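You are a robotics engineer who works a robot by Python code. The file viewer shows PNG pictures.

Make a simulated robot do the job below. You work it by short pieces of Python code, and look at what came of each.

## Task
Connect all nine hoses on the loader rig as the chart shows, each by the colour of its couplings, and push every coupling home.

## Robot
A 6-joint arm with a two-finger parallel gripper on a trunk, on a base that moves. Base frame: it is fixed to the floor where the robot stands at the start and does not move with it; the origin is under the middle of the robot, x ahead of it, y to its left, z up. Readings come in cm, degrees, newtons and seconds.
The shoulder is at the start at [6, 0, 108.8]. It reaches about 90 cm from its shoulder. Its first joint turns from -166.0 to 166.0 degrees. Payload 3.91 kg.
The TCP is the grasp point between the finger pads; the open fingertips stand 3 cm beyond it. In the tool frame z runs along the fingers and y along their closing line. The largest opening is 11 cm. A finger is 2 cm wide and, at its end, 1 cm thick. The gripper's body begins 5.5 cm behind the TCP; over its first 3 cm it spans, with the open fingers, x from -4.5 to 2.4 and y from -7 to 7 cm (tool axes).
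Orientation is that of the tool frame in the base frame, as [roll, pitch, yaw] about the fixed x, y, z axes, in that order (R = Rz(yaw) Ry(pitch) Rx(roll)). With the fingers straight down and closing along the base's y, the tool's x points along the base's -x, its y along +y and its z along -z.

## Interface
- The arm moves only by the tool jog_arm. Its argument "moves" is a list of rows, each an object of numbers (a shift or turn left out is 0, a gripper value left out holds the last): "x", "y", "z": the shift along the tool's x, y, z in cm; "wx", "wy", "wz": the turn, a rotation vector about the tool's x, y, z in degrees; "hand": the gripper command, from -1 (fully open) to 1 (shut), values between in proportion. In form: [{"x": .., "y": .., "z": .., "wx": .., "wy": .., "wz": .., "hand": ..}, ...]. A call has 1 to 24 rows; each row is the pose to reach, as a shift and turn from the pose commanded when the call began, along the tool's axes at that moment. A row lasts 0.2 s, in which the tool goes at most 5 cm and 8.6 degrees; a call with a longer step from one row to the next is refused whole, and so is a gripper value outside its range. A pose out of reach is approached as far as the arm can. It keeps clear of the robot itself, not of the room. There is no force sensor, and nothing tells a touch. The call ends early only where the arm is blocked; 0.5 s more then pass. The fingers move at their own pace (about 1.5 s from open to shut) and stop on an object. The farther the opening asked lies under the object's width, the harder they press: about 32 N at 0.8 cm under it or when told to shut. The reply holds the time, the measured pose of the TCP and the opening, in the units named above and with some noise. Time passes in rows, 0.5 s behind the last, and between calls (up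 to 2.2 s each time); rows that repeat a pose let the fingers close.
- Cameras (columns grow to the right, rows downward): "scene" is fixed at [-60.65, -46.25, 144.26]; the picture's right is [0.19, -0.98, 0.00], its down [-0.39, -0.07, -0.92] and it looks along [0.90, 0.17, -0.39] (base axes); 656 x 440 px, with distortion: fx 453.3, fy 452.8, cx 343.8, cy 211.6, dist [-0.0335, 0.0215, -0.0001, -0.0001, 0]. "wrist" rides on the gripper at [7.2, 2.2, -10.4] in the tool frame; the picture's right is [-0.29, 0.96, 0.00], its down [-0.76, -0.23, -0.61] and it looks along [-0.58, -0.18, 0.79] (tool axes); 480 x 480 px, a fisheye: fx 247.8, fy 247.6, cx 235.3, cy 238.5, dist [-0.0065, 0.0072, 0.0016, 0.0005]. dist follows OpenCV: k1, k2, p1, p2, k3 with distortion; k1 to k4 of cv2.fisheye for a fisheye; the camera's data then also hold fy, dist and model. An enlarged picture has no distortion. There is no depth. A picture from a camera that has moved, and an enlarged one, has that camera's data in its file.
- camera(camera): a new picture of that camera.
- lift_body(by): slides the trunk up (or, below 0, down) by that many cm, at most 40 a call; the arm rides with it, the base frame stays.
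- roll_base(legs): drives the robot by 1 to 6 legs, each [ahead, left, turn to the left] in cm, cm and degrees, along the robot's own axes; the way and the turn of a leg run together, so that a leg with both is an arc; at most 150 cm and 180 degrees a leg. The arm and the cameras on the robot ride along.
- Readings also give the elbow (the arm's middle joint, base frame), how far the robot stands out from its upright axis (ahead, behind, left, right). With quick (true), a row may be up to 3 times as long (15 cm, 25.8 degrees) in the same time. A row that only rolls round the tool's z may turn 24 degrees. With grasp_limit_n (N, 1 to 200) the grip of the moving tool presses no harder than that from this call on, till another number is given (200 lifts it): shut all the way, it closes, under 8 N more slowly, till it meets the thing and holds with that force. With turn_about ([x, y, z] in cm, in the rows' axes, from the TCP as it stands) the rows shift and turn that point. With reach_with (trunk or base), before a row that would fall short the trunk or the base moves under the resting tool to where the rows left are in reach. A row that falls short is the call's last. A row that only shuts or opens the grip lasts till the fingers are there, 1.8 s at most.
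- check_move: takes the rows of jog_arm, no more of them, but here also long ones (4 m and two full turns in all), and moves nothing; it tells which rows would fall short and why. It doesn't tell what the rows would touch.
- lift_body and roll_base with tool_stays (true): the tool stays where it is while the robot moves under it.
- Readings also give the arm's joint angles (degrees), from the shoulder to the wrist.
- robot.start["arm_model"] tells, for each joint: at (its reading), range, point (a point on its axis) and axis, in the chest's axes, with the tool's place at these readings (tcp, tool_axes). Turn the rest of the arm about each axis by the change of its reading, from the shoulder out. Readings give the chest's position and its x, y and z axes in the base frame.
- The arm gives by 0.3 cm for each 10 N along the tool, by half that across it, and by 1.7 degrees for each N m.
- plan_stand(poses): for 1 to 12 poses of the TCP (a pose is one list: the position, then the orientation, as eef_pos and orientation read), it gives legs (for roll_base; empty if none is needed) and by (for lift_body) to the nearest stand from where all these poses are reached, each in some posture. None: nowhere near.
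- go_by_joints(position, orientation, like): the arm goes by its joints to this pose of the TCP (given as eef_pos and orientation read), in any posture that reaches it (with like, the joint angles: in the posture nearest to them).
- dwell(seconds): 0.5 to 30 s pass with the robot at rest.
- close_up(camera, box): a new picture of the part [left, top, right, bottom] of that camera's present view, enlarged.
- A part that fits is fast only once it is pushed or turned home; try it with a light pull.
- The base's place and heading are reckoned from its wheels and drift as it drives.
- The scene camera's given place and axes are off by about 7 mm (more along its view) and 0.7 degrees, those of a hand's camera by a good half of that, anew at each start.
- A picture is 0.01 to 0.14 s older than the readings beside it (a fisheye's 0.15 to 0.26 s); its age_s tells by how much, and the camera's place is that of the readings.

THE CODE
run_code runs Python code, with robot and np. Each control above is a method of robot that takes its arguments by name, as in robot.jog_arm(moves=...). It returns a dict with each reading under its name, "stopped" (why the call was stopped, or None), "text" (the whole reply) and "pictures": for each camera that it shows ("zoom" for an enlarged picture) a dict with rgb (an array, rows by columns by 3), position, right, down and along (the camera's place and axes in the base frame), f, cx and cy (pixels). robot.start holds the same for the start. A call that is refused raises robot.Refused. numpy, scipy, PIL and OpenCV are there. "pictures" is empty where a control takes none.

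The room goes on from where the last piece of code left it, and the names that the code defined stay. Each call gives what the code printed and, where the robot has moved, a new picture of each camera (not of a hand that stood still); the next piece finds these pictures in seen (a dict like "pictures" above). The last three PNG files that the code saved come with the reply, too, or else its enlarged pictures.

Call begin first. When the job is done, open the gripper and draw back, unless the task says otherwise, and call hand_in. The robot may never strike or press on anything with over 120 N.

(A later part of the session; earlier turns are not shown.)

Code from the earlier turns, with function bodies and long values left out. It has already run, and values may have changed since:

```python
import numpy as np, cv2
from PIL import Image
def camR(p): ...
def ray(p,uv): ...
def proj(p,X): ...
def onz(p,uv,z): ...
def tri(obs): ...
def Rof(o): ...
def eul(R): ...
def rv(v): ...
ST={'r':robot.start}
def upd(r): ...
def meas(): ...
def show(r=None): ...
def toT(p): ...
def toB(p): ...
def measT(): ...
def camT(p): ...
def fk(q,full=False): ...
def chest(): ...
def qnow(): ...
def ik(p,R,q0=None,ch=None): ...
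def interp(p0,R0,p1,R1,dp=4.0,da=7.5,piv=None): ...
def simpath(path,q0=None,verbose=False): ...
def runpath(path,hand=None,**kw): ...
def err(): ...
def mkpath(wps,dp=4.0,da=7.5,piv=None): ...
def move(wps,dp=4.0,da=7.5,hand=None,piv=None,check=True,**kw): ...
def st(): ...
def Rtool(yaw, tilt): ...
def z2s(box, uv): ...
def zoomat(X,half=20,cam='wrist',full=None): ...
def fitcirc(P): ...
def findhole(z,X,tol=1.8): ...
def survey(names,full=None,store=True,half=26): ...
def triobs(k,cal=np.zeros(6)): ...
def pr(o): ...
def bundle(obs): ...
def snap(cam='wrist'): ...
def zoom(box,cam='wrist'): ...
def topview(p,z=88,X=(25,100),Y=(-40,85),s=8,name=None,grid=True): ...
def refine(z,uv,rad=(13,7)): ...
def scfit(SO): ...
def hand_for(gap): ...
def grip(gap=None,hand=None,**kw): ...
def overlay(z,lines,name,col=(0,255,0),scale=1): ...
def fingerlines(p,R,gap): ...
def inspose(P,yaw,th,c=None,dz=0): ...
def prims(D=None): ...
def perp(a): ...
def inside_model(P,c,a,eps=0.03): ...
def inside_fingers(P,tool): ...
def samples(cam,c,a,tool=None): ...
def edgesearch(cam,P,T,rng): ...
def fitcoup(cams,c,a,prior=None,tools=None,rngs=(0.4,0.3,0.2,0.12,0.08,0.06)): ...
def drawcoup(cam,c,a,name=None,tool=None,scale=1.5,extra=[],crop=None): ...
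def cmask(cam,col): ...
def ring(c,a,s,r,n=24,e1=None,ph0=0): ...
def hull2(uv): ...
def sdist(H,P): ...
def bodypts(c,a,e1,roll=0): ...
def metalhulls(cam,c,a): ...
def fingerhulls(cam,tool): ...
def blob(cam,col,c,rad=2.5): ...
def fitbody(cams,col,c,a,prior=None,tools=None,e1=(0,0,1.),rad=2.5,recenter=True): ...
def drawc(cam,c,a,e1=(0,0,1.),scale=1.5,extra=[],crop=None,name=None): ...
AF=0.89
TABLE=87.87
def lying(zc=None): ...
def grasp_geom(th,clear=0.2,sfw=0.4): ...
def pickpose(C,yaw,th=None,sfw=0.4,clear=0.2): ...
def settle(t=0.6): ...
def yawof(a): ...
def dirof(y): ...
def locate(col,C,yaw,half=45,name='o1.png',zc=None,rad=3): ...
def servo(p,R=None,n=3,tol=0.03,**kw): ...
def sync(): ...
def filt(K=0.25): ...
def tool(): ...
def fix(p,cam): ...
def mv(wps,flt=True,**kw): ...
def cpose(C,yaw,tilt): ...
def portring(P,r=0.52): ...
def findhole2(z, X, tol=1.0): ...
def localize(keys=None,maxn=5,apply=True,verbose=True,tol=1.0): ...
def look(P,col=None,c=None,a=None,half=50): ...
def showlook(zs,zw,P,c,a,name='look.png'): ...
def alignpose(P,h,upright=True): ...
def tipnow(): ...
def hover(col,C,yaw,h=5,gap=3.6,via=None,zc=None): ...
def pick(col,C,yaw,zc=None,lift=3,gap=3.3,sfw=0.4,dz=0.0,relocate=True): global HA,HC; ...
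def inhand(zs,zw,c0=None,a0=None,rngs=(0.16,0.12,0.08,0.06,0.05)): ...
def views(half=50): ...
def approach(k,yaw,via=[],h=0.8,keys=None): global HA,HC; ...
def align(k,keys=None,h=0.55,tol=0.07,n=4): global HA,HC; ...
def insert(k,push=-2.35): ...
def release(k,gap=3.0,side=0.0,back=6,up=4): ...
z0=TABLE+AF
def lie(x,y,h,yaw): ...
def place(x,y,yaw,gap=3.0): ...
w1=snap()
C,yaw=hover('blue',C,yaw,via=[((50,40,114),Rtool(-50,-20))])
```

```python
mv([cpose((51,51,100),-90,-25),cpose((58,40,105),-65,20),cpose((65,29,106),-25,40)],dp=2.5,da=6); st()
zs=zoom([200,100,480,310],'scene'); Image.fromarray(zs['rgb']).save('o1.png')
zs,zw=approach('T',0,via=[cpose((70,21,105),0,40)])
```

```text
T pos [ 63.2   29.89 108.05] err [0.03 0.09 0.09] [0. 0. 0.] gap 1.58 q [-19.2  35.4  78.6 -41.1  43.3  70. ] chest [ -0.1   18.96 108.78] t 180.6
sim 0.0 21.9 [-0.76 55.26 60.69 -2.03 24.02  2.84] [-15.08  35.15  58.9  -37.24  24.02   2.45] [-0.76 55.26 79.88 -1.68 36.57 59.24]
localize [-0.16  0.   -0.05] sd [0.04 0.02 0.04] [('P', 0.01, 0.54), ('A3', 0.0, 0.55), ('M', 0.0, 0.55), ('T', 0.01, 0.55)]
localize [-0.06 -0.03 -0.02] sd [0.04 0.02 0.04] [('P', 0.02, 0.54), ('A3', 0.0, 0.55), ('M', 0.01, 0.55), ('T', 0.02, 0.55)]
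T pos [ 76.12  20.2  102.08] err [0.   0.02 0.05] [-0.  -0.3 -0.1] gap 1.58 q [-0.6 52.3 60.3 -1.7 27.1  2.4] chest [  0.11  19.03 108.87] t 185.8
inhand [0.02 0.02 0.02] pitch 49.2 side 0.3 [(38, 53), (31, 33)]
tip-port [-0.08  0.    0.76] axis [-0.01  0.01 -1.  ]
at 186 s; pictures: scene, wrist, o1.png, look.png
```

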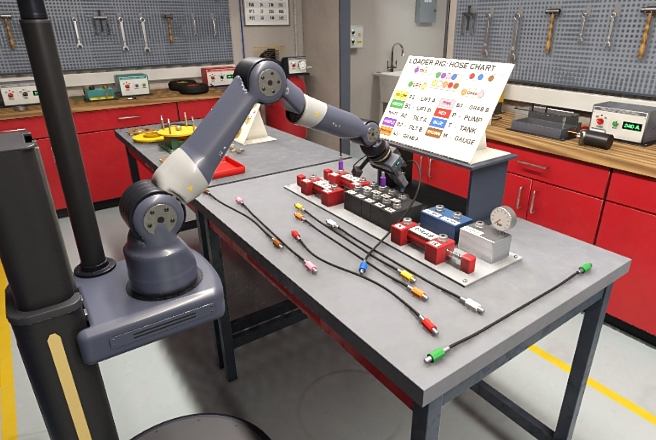

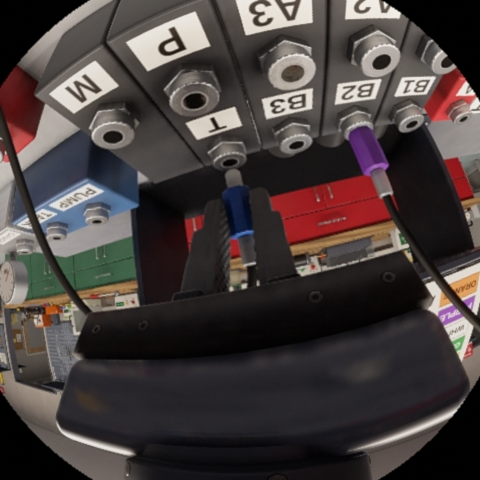

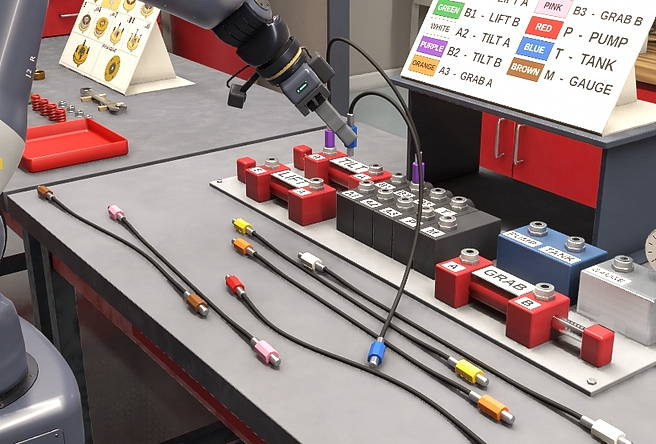

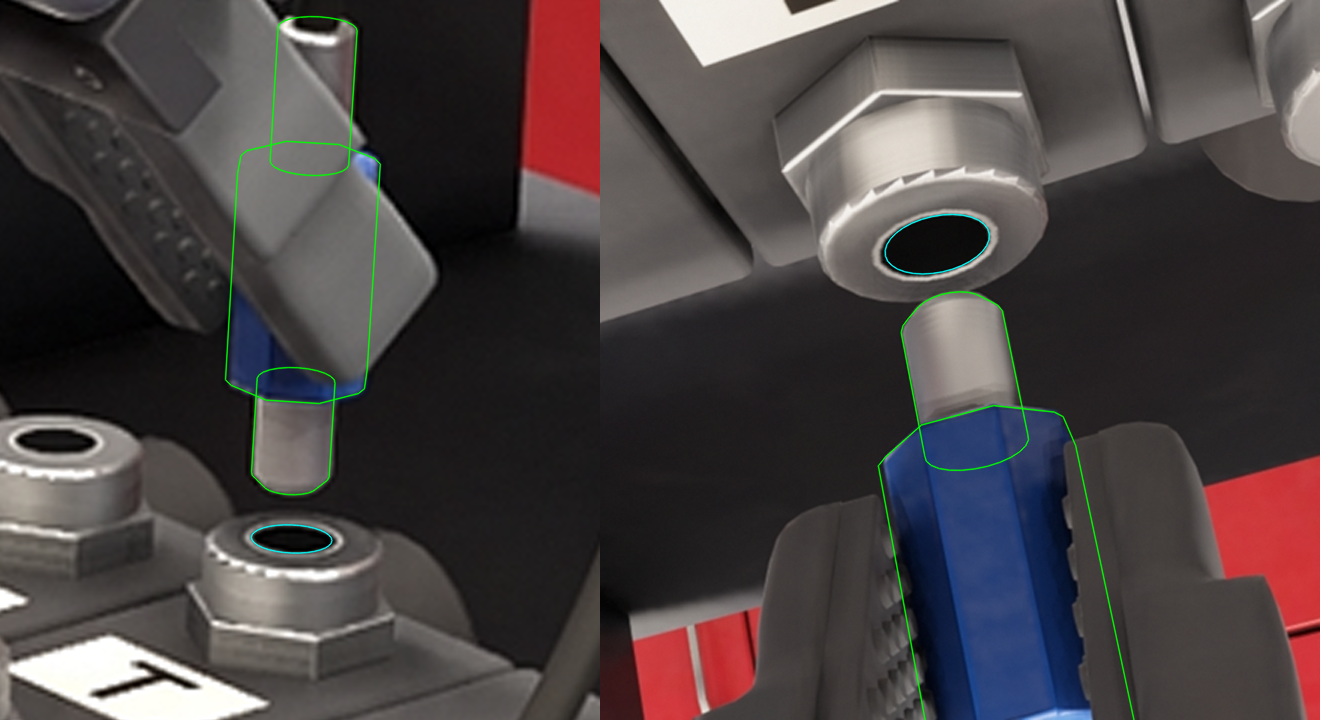

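```python
def finish(k,keys=None,**kw):
    e=align(k,keys)
    if e>0.1: e=align(k,keys)
    if e>0.1: print('not aligned'); return False
    ok=insert(k); print('latched',ok)
    if ok: release(k,**kw)
    return ok
if finish('T',side=2):
    mv([((56,14,114),Rtool(0,0))]); settle(); st()
    w1=snap(); topview(w1,z=88.7,name='top.png')
```

```text
align [0.04 0.04 0.55]
inhand [0.01 0.02 0.03] pitch 49.3 side 0.3 [(36, 53), (33, 34)]
tip-port [0.06 0.04 0.55] axis [-0.  0. -1.]
 h -0.55 lag [-0.07 -0.13  0.16] rot [0.18 0.2  0.07] depth -0.39 gap 1.58
 h -2.35 lag [-0.09 -0.05  0.93] rot [ 0.11 -0.8   0.01] depth -1.42 gap 1.58
 h -1.45 lag [ 0.05 -0.05  0.08] rot [ 0.11 -0.2   0.01] depth -1.37 gap 1.58
 h -1.0 lag [ 0.11  0.03 -0.44] rot [ 0.03  0.3  -0.06] depth -1.44 gap 1.58
 h -1.4 lag [-0.04  0.01  0.1 ] rot [0.18 0.1  0.07] depth -1.3 gap 1.58
latched True
T pos [ 67.22  22.44 105.43] err [0.24 0.12 0.02] [0. 0. 0.] gap 2.96 q [-3.5 37.4 80.4 -7.4 21.9  9.8] chest [ -0.1   19.02 108.82] t 197.7
T pos [ 56.29  13.76 114.04] err [ 0.22 -0.18  0.03] [0. 0. 0.] gap 2.96 q [ 6.6 33.1 62.7  0.  84.2 -6.3] chest [  0.04  18.94 108.88] t 200.6
at 201 s; pictures: scene, wrist, look.png, ins.png, top.png
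```

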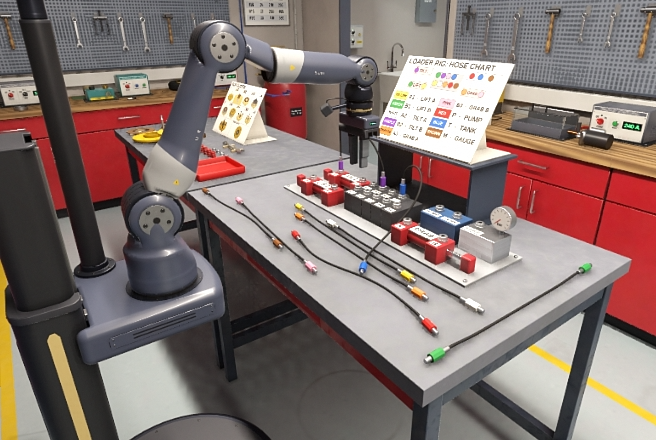

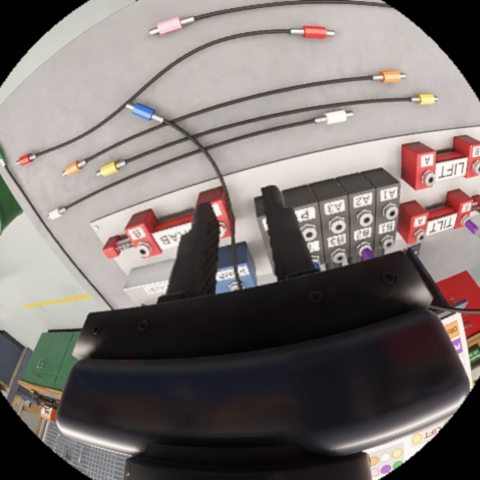

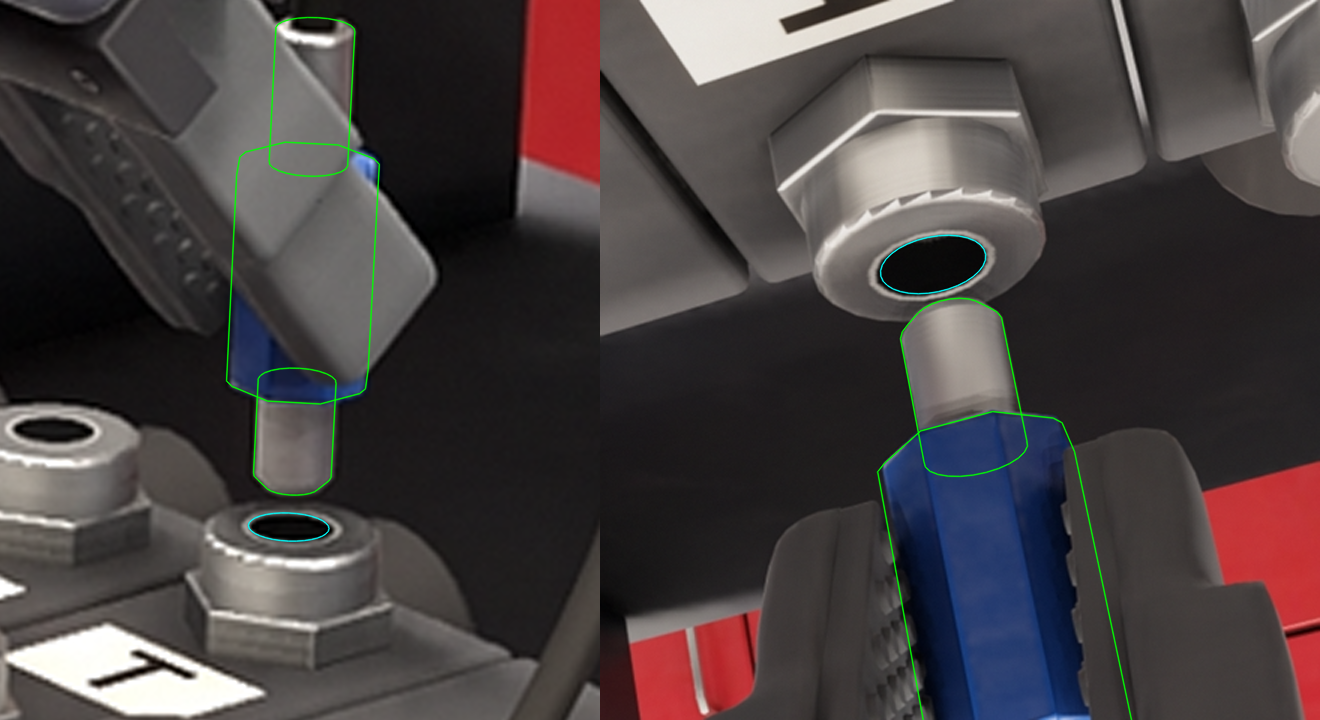

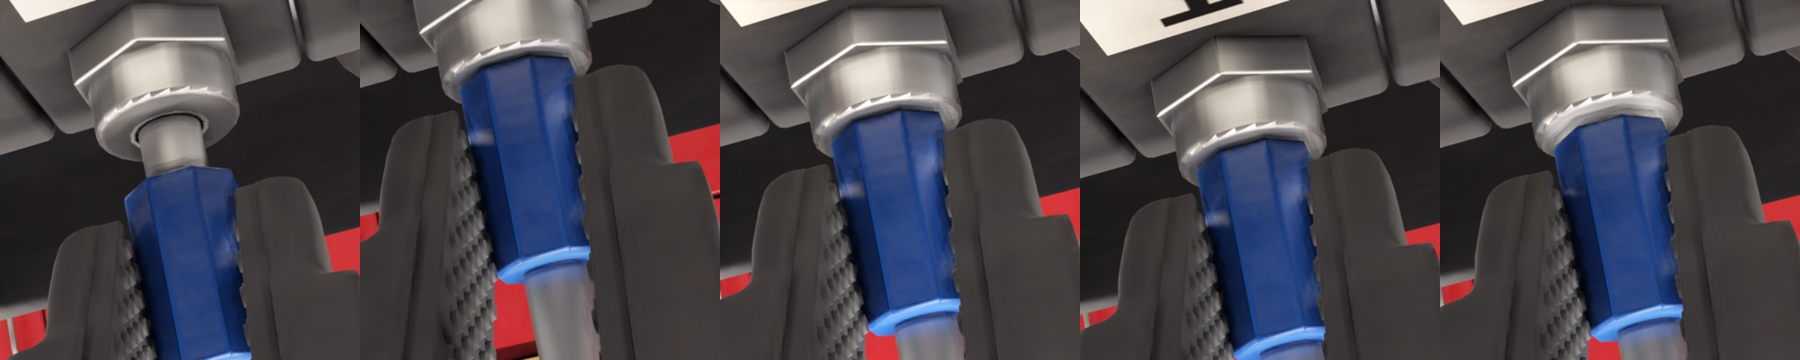

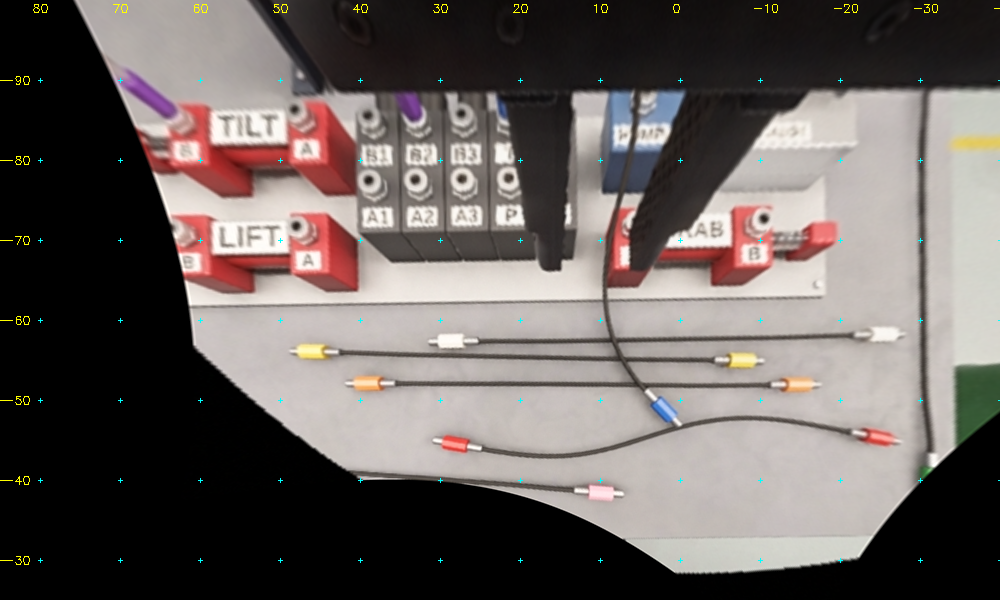

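```python
def find3d(col,C,yaw,rad=4):
    C=np.array([C[0],C[1],C[2] if len(C)>2 else z0],float)
    zs=zoomat(C,37,'scene'); zw=zoomat(C,40)
    c,a,q=fitbody([zw,zs],col,C,dirof(yaw),rad=rad); print(col,c,'yaw',round(yawof(a),1),'pitch',round(float(np.degrees(np.arcsin(a[2]))),1),q)
    Image.fromarray(np.hstack([drawc(zs,c,a)[:660],drawc(zw,c,a)[30:690]])).save('f3d.png')
    return c,a
c,a=find3d('blue',(49,2),-137)
p,R=pickpose([c[0],c[1],z0],yawof(a)); q,e=ik(p,R,[5,60,70,-30,85,-40]); print(q,e); 
cc,Rc=chest(); print([cc+Rc@x for x in fk(q,True)[2]])
```

```text
blue [48.96  2.02 88.42] yaw -135.1 pitch -4.7 [0.019, 0.087]
[  5.11  64.03  65.1  -35.66  88.82 -36.12] 2.0055906873165207e-12
[array([ 6.03, 18.92, 92.33]), array([  6.05,  18.91, 108.9 ]), array([ 37.38,  16.4 , 127.5 ]), array([ 43.79,  15.89, 118.38]), array([ 61.45,  14.48, 103.94]), array([57.65, 10.69, 99.44])]
at 201 s; pictures: f3d.png
```

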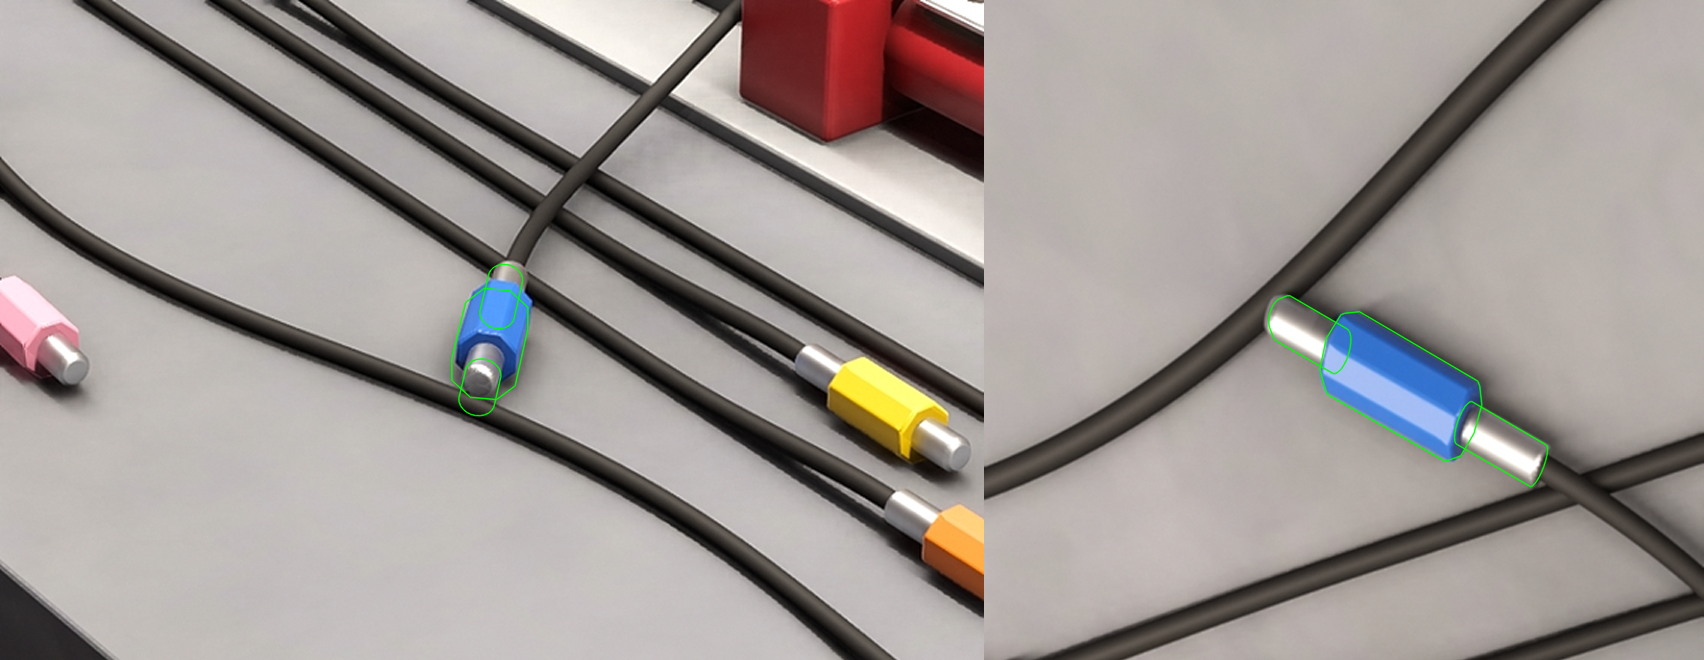

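```python
C=np.array([49.0,2.0,z0]);yaw=-135
C,yaw=hover('blue',C,yaw,gap=3.2)
pick('blue',C,yaw,gap=3.0)
```

```text
sim 0.0 4.7 [  5.11  64.07  65.01 -35.7   88.83 -36.19] [  4.34  35.22  60.23 -36.11  87.53 -42.91] [  6.49  64.07  65.01  -2.93  98.49 -10.4 ]
T pos [51.04  4.29 95.77] err [-0.03  0.16  0.  ] [ 0.03 -0.12  0.08] gap 3.18 q [  4.3  59.3  63.9 -35.4  93.9 -39.1] chest [  0.08  18.94 108.88] t 204.0
blue at [48.92  1.83 88.75] yaw -135.2 [0.022]
blue at [48.88  1.98 88.75] yaw -134.9 [0.024]
T pos [50.29  3.34 90.78] err [ 0.04 -0.01  0.01] [0. 0. 0.] gap 2.99 q [  5.3  64.1  65.1 -36.   88.8 -36.3] chest [  0.08  18.94 108.88] t 206.6
gap 1.56
T pos [50.44  3.36 93.6 ] err [ 0.14  0.01 -0.13] [0. 0. 0.] gap 1.56 q [  5.3  61.   65.2 -36.   91.2 -38.1] chest [  0.08  18.94 108.88] t 208.8
at 209 s; pictures: scene, wrist, o1.png, pick.png
```

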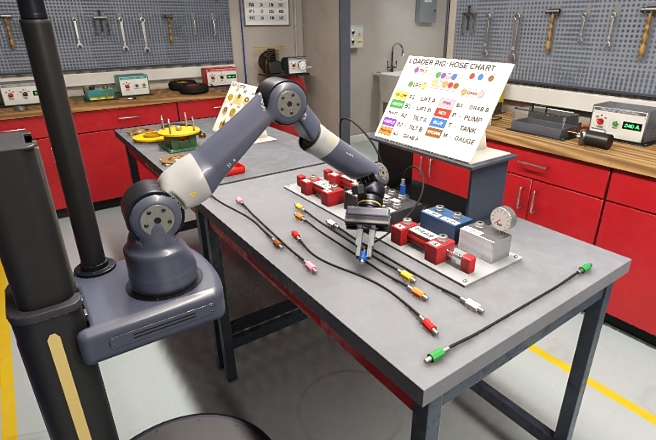

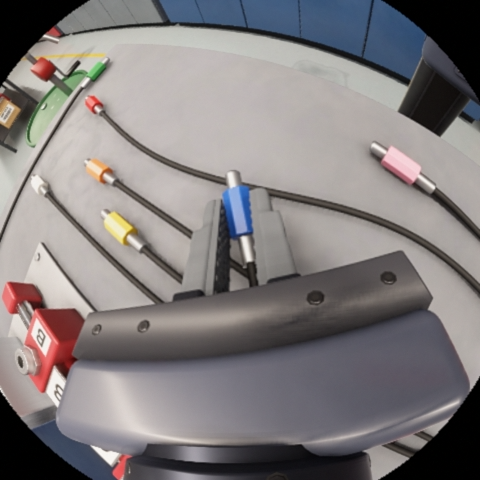

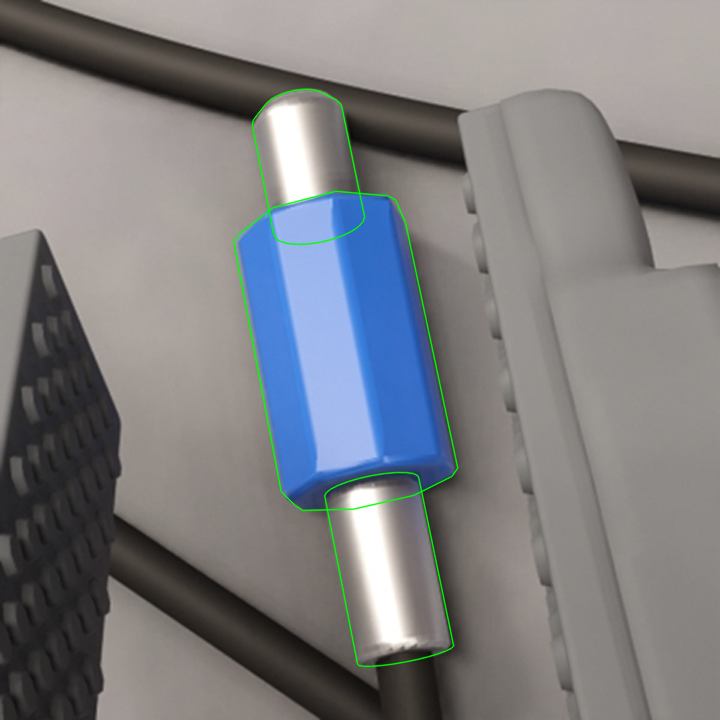

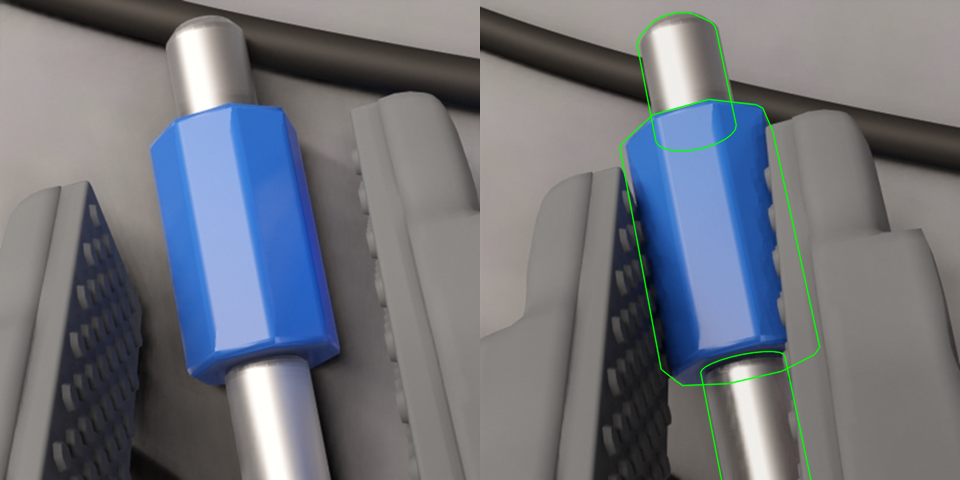

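```python
mv([cpose((49,-1,100),45,-25),cpose((54,-5,105),35,15),cpose((66,-5,105),10,40)],dp=2.5,da=6); st()
zs=zoom([250,80,530,290],'scene'); Image.fromarray(zs['rgb']).save('o1.png')
zs,zw=approach('TANK',0)
```

```text
T pos [ 64.04  -5.46 106.89] err [ 0.   -0.02 -0.03] [0. 0. 0.] gap 1.56 q [ 31.2  42.2  69.4  38.1  42.7 -63.3] chest [  0.05  18.88 108.88] t 213.2
sim 0.0 9.1 [ 18.16  63.41  44.6   19.84  34.9  -30.19] [ 18.15  44.74  42.54  17.67  34.9  -55.17] [ 27.66  63.41  65.44  34.14  40.41 -27.46]
localize [-0.05  0.15  0.12] sd [0.05 0.02 0.04] [('TANK', 0.01, 0.54), ('PUMP', 0.0, 0.54), ('GAUGE', 0.01, 0.54)]
localize [ 0.02 -0.02 -0.15] sd [0.05 0.02 0.03] [('TANK', 0.01, 0.56), ('PUMP', 0.0, 0.55), ('GAUGE', 0.01, 0.56)]
T pos [ 78.5   -0.05 101.82] err [-0.07 -0.04 -0.08] [-0.   0.1  0.2] gap 1.56 q [ 18.3  61.4  42.9  18.3  38.7 -28.4] chest [  0.04  18.99 108.8 ] t 217.3
inhand [-0.01  0.01  0.02] pitch 50.1 side 0.1 [(34, 52), (32, 33)]
tip-port [0.04 0.   0.63] axis [-0.  0. -1.]
at 217 s; pictures: scene, wrist, o1.png, look.png
```

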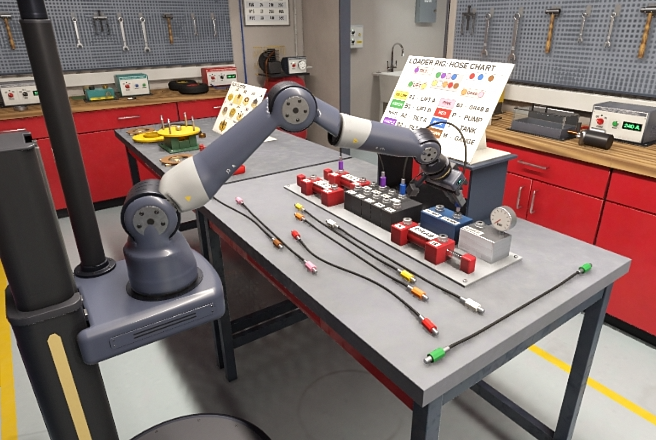

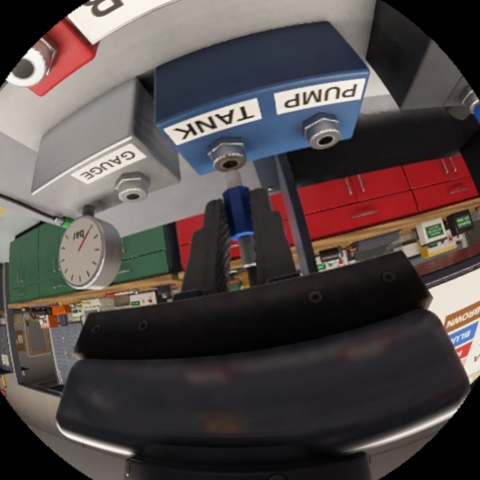

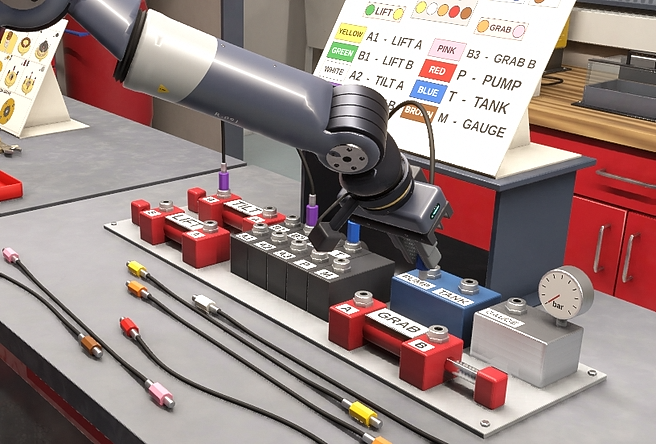

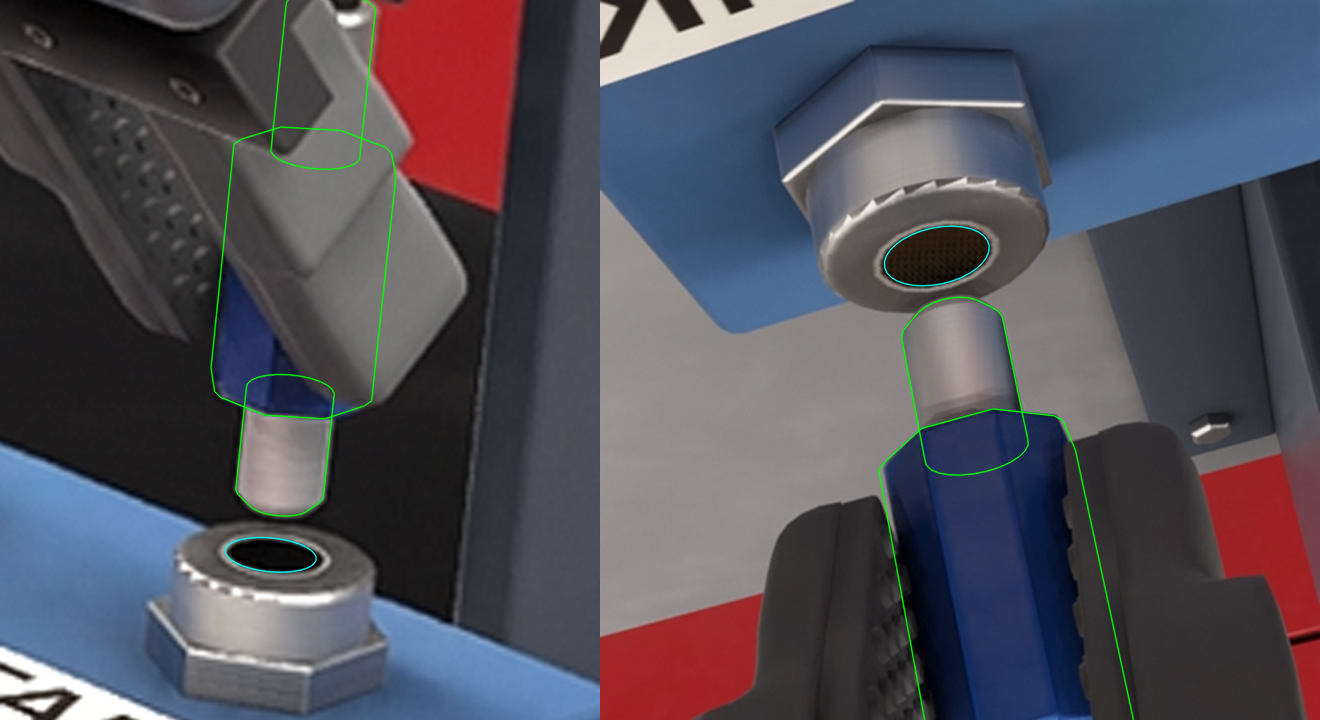

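```python
def overview(p=(50,16,118),gap=8):
    mv([(p,Rtool(0,0))],hand=hand_for(gap)); settle(); st()
    w1=snap(); t=topview(w1,z=88.7)
    zs=zoom([250,80,550,300],'scene')
    Image.fromarray(np.hstack([t,cv2.resize(zs['rgb'],(int(zs['rgb'].shape[1]*600/zs['rgb'].shape[0]),600),interpolation=cv2.INTER_CUBIC)])).save('top.png')
if finish('TANK'): overview()
```

```text
align [ 0.09 -0.09  0.63]
align [0.01 0.02 0.51]
inhand [ 0.01  0.01 -0.05] pitch 51.8 side 0.1 [(31, 52), (32, 32)]
tip-port [0.04 0.02 0.55] axis [ 0.03  0.   -1.  ]
 h -0.55 lag [-0.06 -0.03  0.13] rot [ 0.13 -0.16  0.1 ] depth -0.42 gap 1.56
 h -2.35 lag [-0.09  0.12  1.01] rot [ 0.05 -0.96  0.14] depth -1.34 gap 1.56
 h -1.45 lag [0.   0.11 0.14] rot [ 0.13 -0.66  0.1 ] depth -1.31 gap 1.56
 h -1.0 lag [-0.01  0.11 -0.31] rot [ 0.13 -0.16  0.1 ] depth -1.31 gap 1.56
 h -1.4 lag [-0.06  0.11  0.08] rot [ 0.28 -0.16  0.13] depth -1.32 gap 1.56
latched True
T pos [ 69.16   0.08 105.43] err [-0.02  0.05  0.06] [0. 0. 0.] gap 2.97 q [ 21.3  44.9  67.3  25.1  32.5 -38. ] chest [ -0.04  18.85 108.89] t 229.7
T pos [ 49.75  15.88 117.71] err [-0.18 -0.09 -0.22] [0. 0. 0.] gap 8.05 q [ 4.8 21.4 73.1  0.2 85.1 -4.2] chest [ -0.01  19.05 108.75] t 232.4
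at 232 s; pictures: scene, wrist, look.png, ins.png, top.png
```

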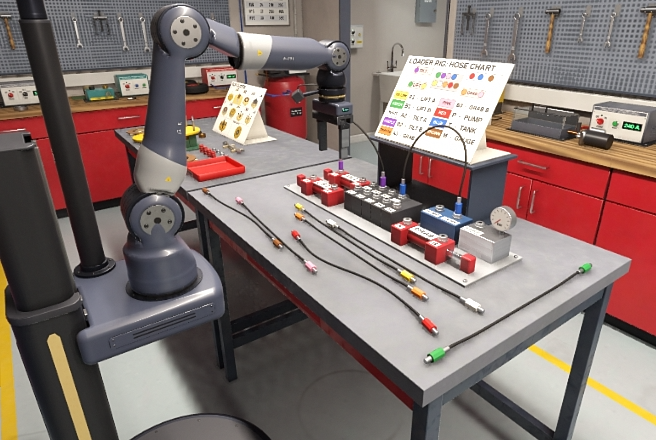

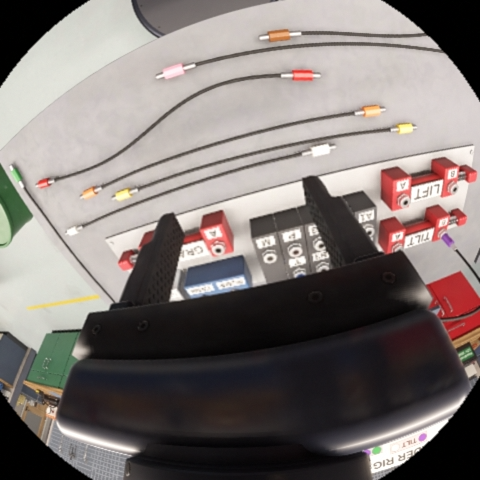

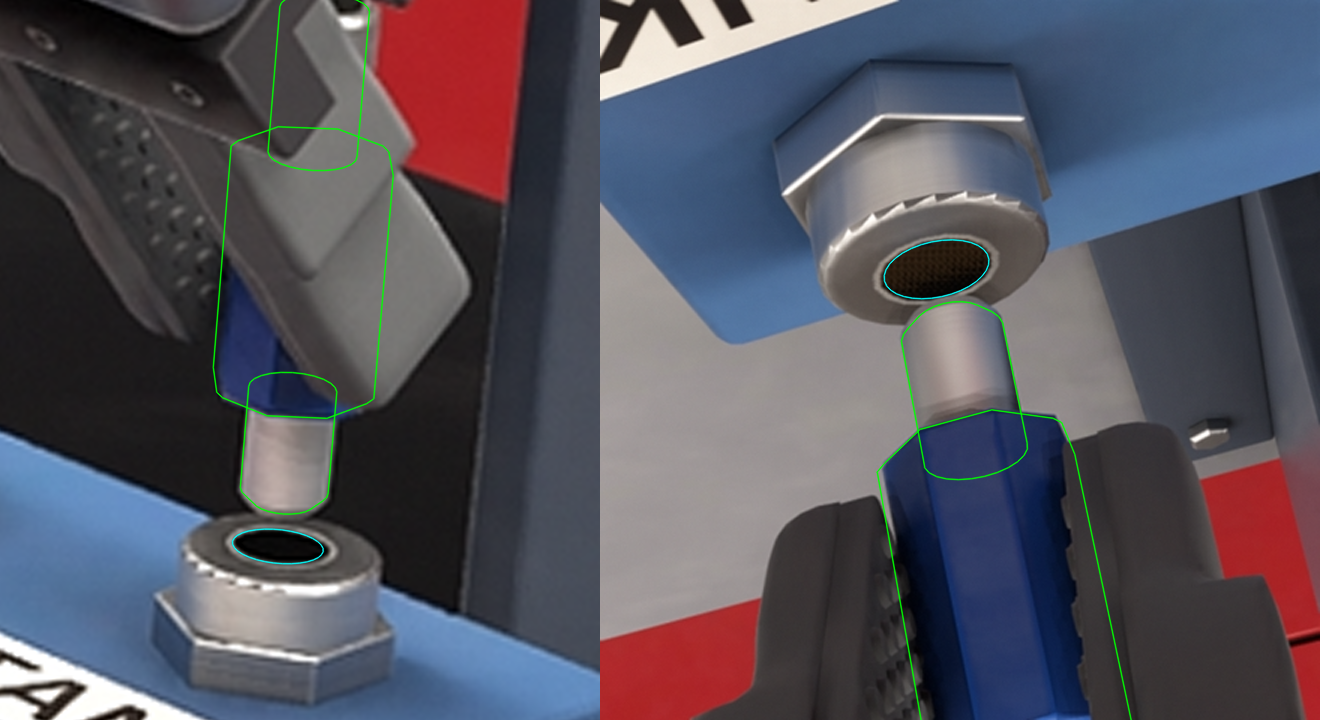

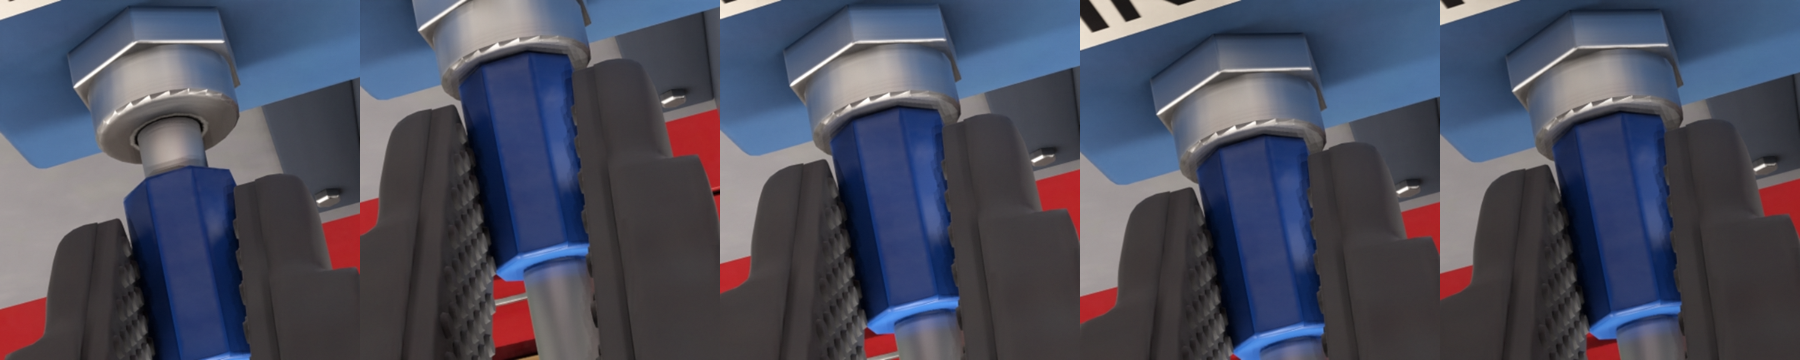

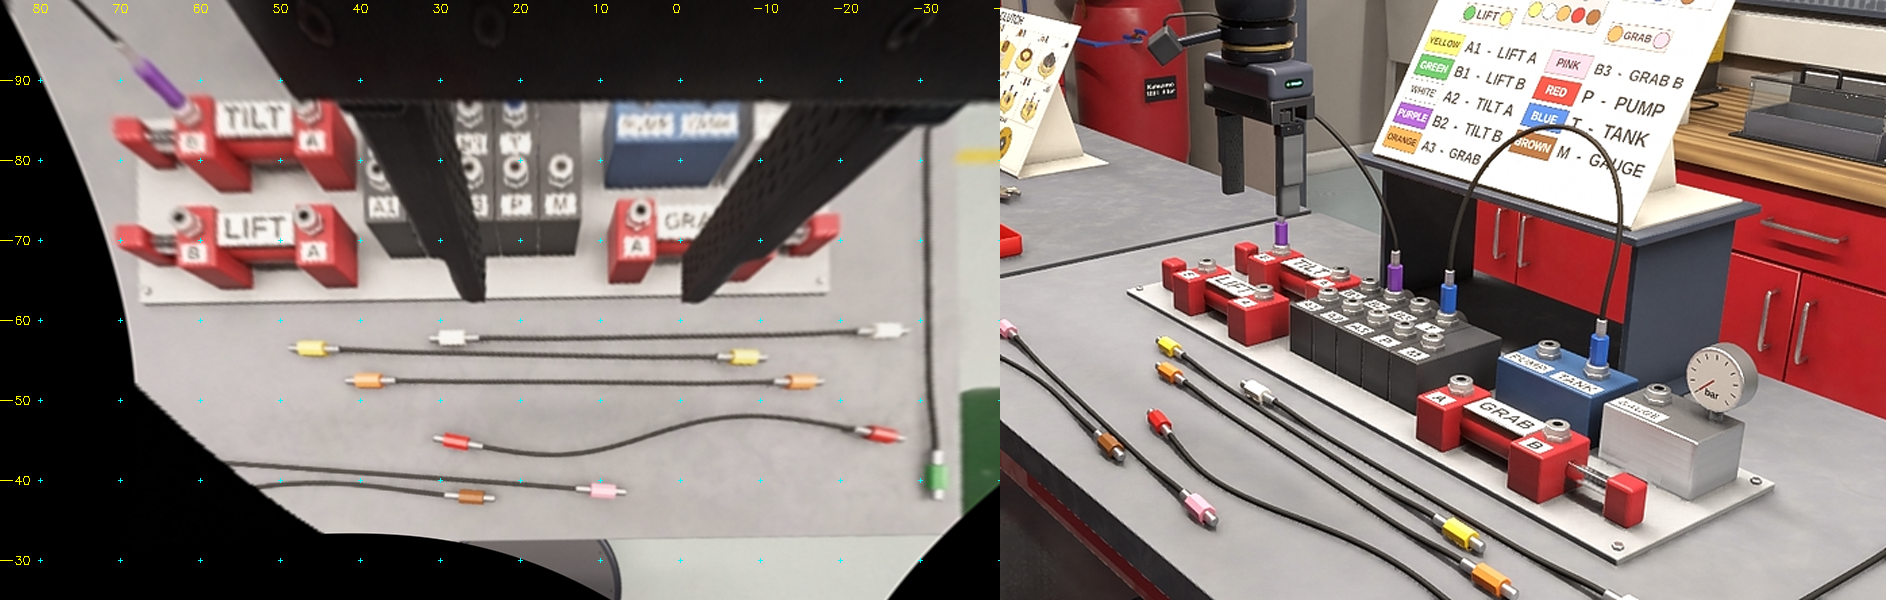

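```python
C=np.array([45.9,-25.0,z0]);yaw=-99
C,yaw=hover('red',C,yaw,via=[((46,-8,112),Rtool(50,-20))])
pick('red',C,yaw)
if 1.45<ST['r']['finger_gap']<1.75:
    mv([cpose((48,-19,100),82,-25),cpose((56,-9,105),60,20),cpose((68,1,106),20,40)],dp=2.5,da=6); st()
    zs,zw=approach('PUMP',0)
```

```text
sim 0.0 9.4 [ 32.47  58.26  78.34 -72.38  47.74 -58.65] [  7.86  22.64  68.85 -72.38  47.74 -78.29] [ 32.48  58.26  79.77  -1.27  88.36 -13.25]
T pos [ 46.46 -22.32  95.81] err [ 0.08 -0.16  0.05] [0. 0. 0.] gap 3.56 q [ 31.5  52.2  79.2 -67.7  50.4 -64.8] chest [ -0.05  18.97 108.91] t 237.3
red at [ 45.37 -24.2   88.76] yaw -101.4 [0.005]
red at [ 45.57 -24.35  88.75] yaw -100.0 [0.025]
T pos [ 45.82 -22.49  90.8 ] err [-0.06 -0.03  0.03] [0. 0. 0.] gap 3.25 q [ 32.   57.7  79.4 -71.9  48.3 -57.5] chest [ -0.04  18.96 108.91] t 239.7
gap 1.59
T pos [ 45.68 -22.43  94.04] err [-0.16  0.02  0.2 ] [0. 0. 0.] gap 1.59 q [ 32.   53.9  80.  -69.1  49.5 -61.6] chest [ -0.05  18.96 108.91] t 241.8
T pos [ 66.01   0.49 108.03] err [-0.1   0.19  0.07] [0. 0. 0.] gap 1.59 q [ 26.4  42.1  67.3  39.   47.4 -66.9] chest [ -0.04  18.99 108.91] t 246.7
sim 0.0 13.6 [ 12.3   60.58  50.33  14.93  30.47 -22.04] [ 12.29  44.25  48.42  13.    30.47 -57.55] [ 22.83  60.58  64.97  35.16  42.57 -19.73]
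localize [ 0.12  0.04 -0.06] sd [0.06 0.04 0.05] [('PUMP', 0.01, 0.55), ('GAUGE', 0.02, 0.55)]
localize [-0.09 -0.13 -0.03] sd [0.06 0.04 0.04] [('PUMP', 0.01, 0.55), ('GAUGE', 0.01, 0.54)]
T pos [ 78.29   6.5  102.05] err [-0.06  0.02  0.02] [0.31 0.   0.26] gap 1.59 q [ 12.5  57.9  49.5  14.2  34.  -21. ] chest [ -0.04  18.96 108.82] t 250.5
inhand [-0.    0.02  0.13] pitch 50.4 side 0.2 [(40, 53), (33, 34)]
tip-port [ 0.02 -0.07  0.68] axis [ 0.01  0.01 -1.  ]
at 250 s; pictures: scene, wrist, o1.png, pick.png, look.png
```

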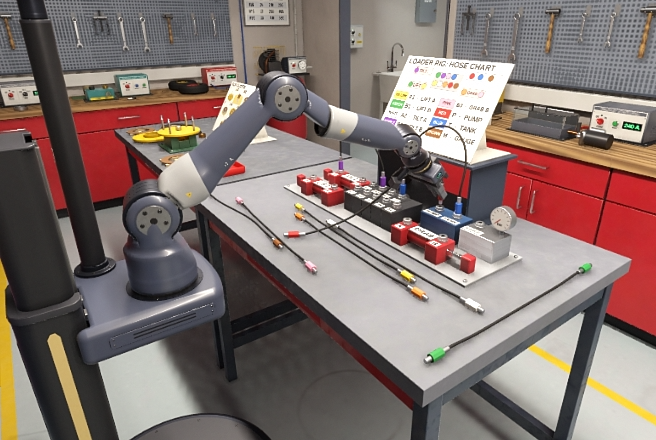

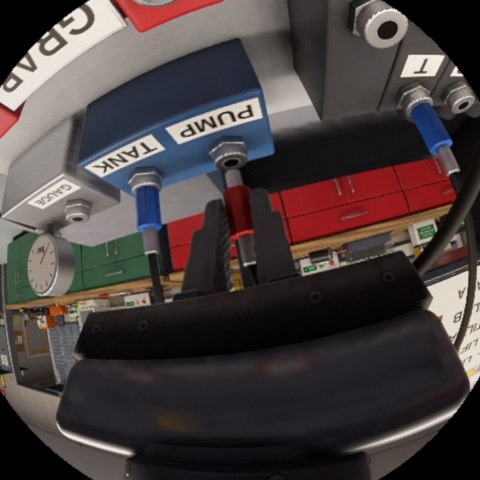

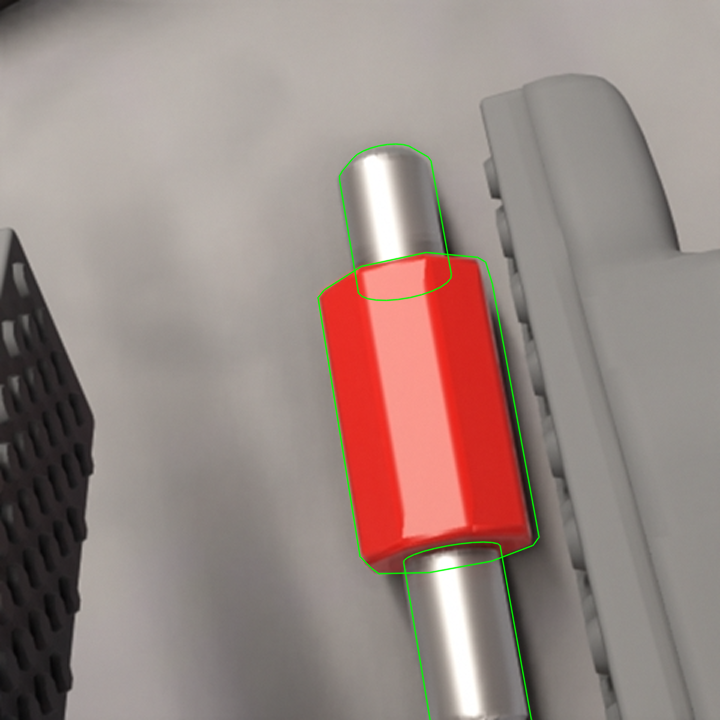

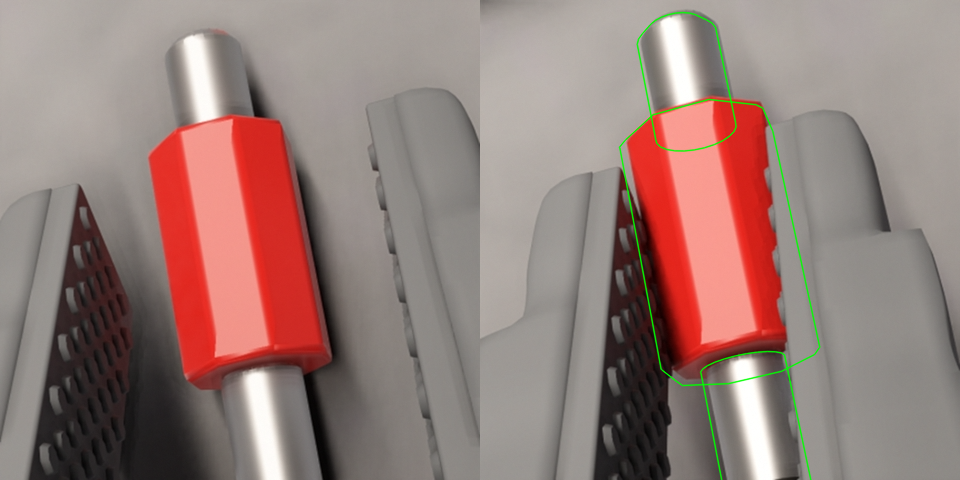

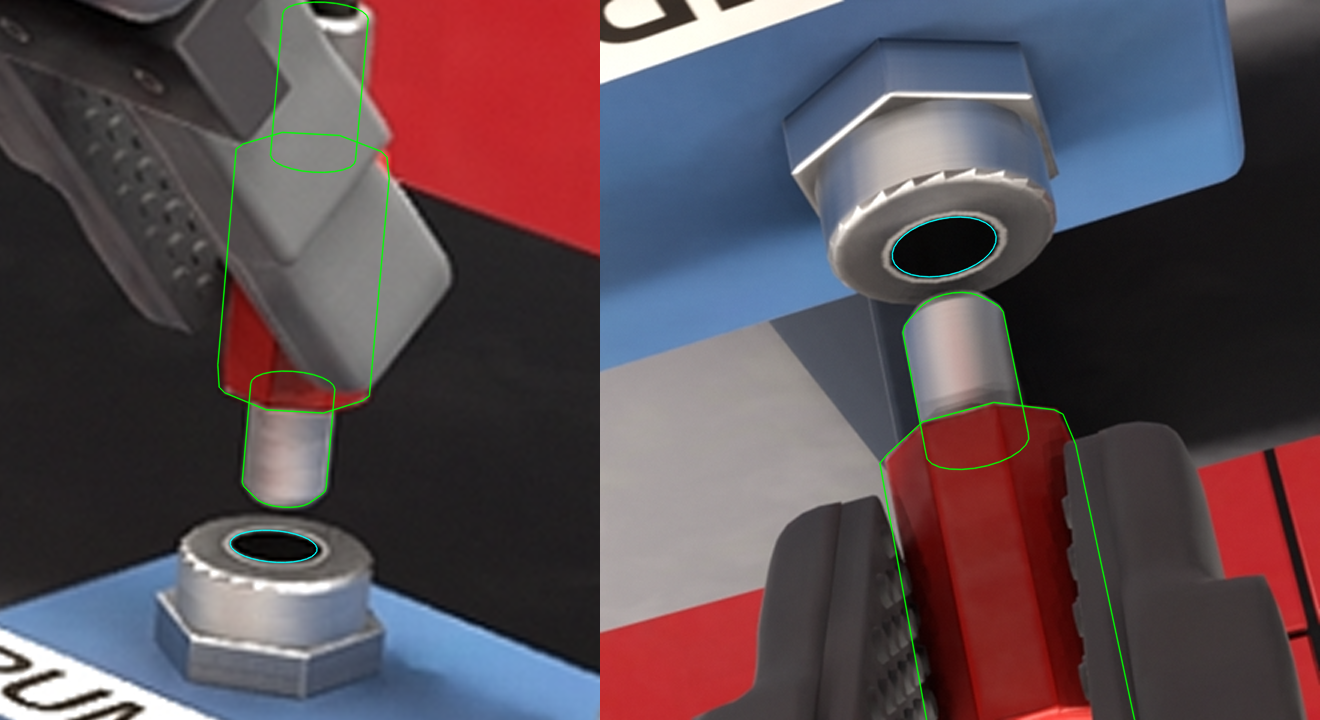

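```python
if finish('PUMP',side=-3): overview((52,16,118))
```

```text
align [ 0.09 -0.03  0.55]
align [-0.05  0.02  0.55]
inhand [0.02 0.02 0.02] pitch 51.7 side 0.3 [(33, 53), (32, 33)]
tip-port [-0.07  0.03  0.62] axis [ 0.02  0.   -1.  ]
 h -0.55 lag [-0.01  0.14  0.32] rot [0.41 0.03 0.13] depth -0.23 gap 1.59
 h -2.35 lag [-0.11  0.03  0.9 ] rot [ 0.26 -0.97  0.21] depth -1.45 gap 1.59
 h -1.45 lag [0.01 0.01 0.05] rot [ 0.26 -0.47  0.11] depth -1.4 gap 1.59
 h -1.0 lag [ 0.09  0.14 -0.28] rot [0.02 0.23 0.02] depth -1.28 gap 1.59
 h -1.4 lag [0.03 0.12 0.09] rot [0.02 0.33 0.12] depth -1.31 gap 1.59
latched True
T pos [ 69.21   4.03 105.46] err [0.09 0.24 0.01] [0. 0. 0.] gap 2.96 q [ 17.2  42.8  70.7  21.8  29.3 -32.4] chest [ -0.01  19.   108.79] t 263.3
T pos [ 52.12  15.94 118.08] err [ 0.09 -0.05  0.06] [ 0.1  0.1 -0. ] gap 7.97 q [ 4.4 25.3 67.2  0.  87.5 -3.7] chest [ -0.12  18.93 108.7 ] t 266.0
at 266 s; pictures: scene, wrist, look.png, ins.png, top.png
```

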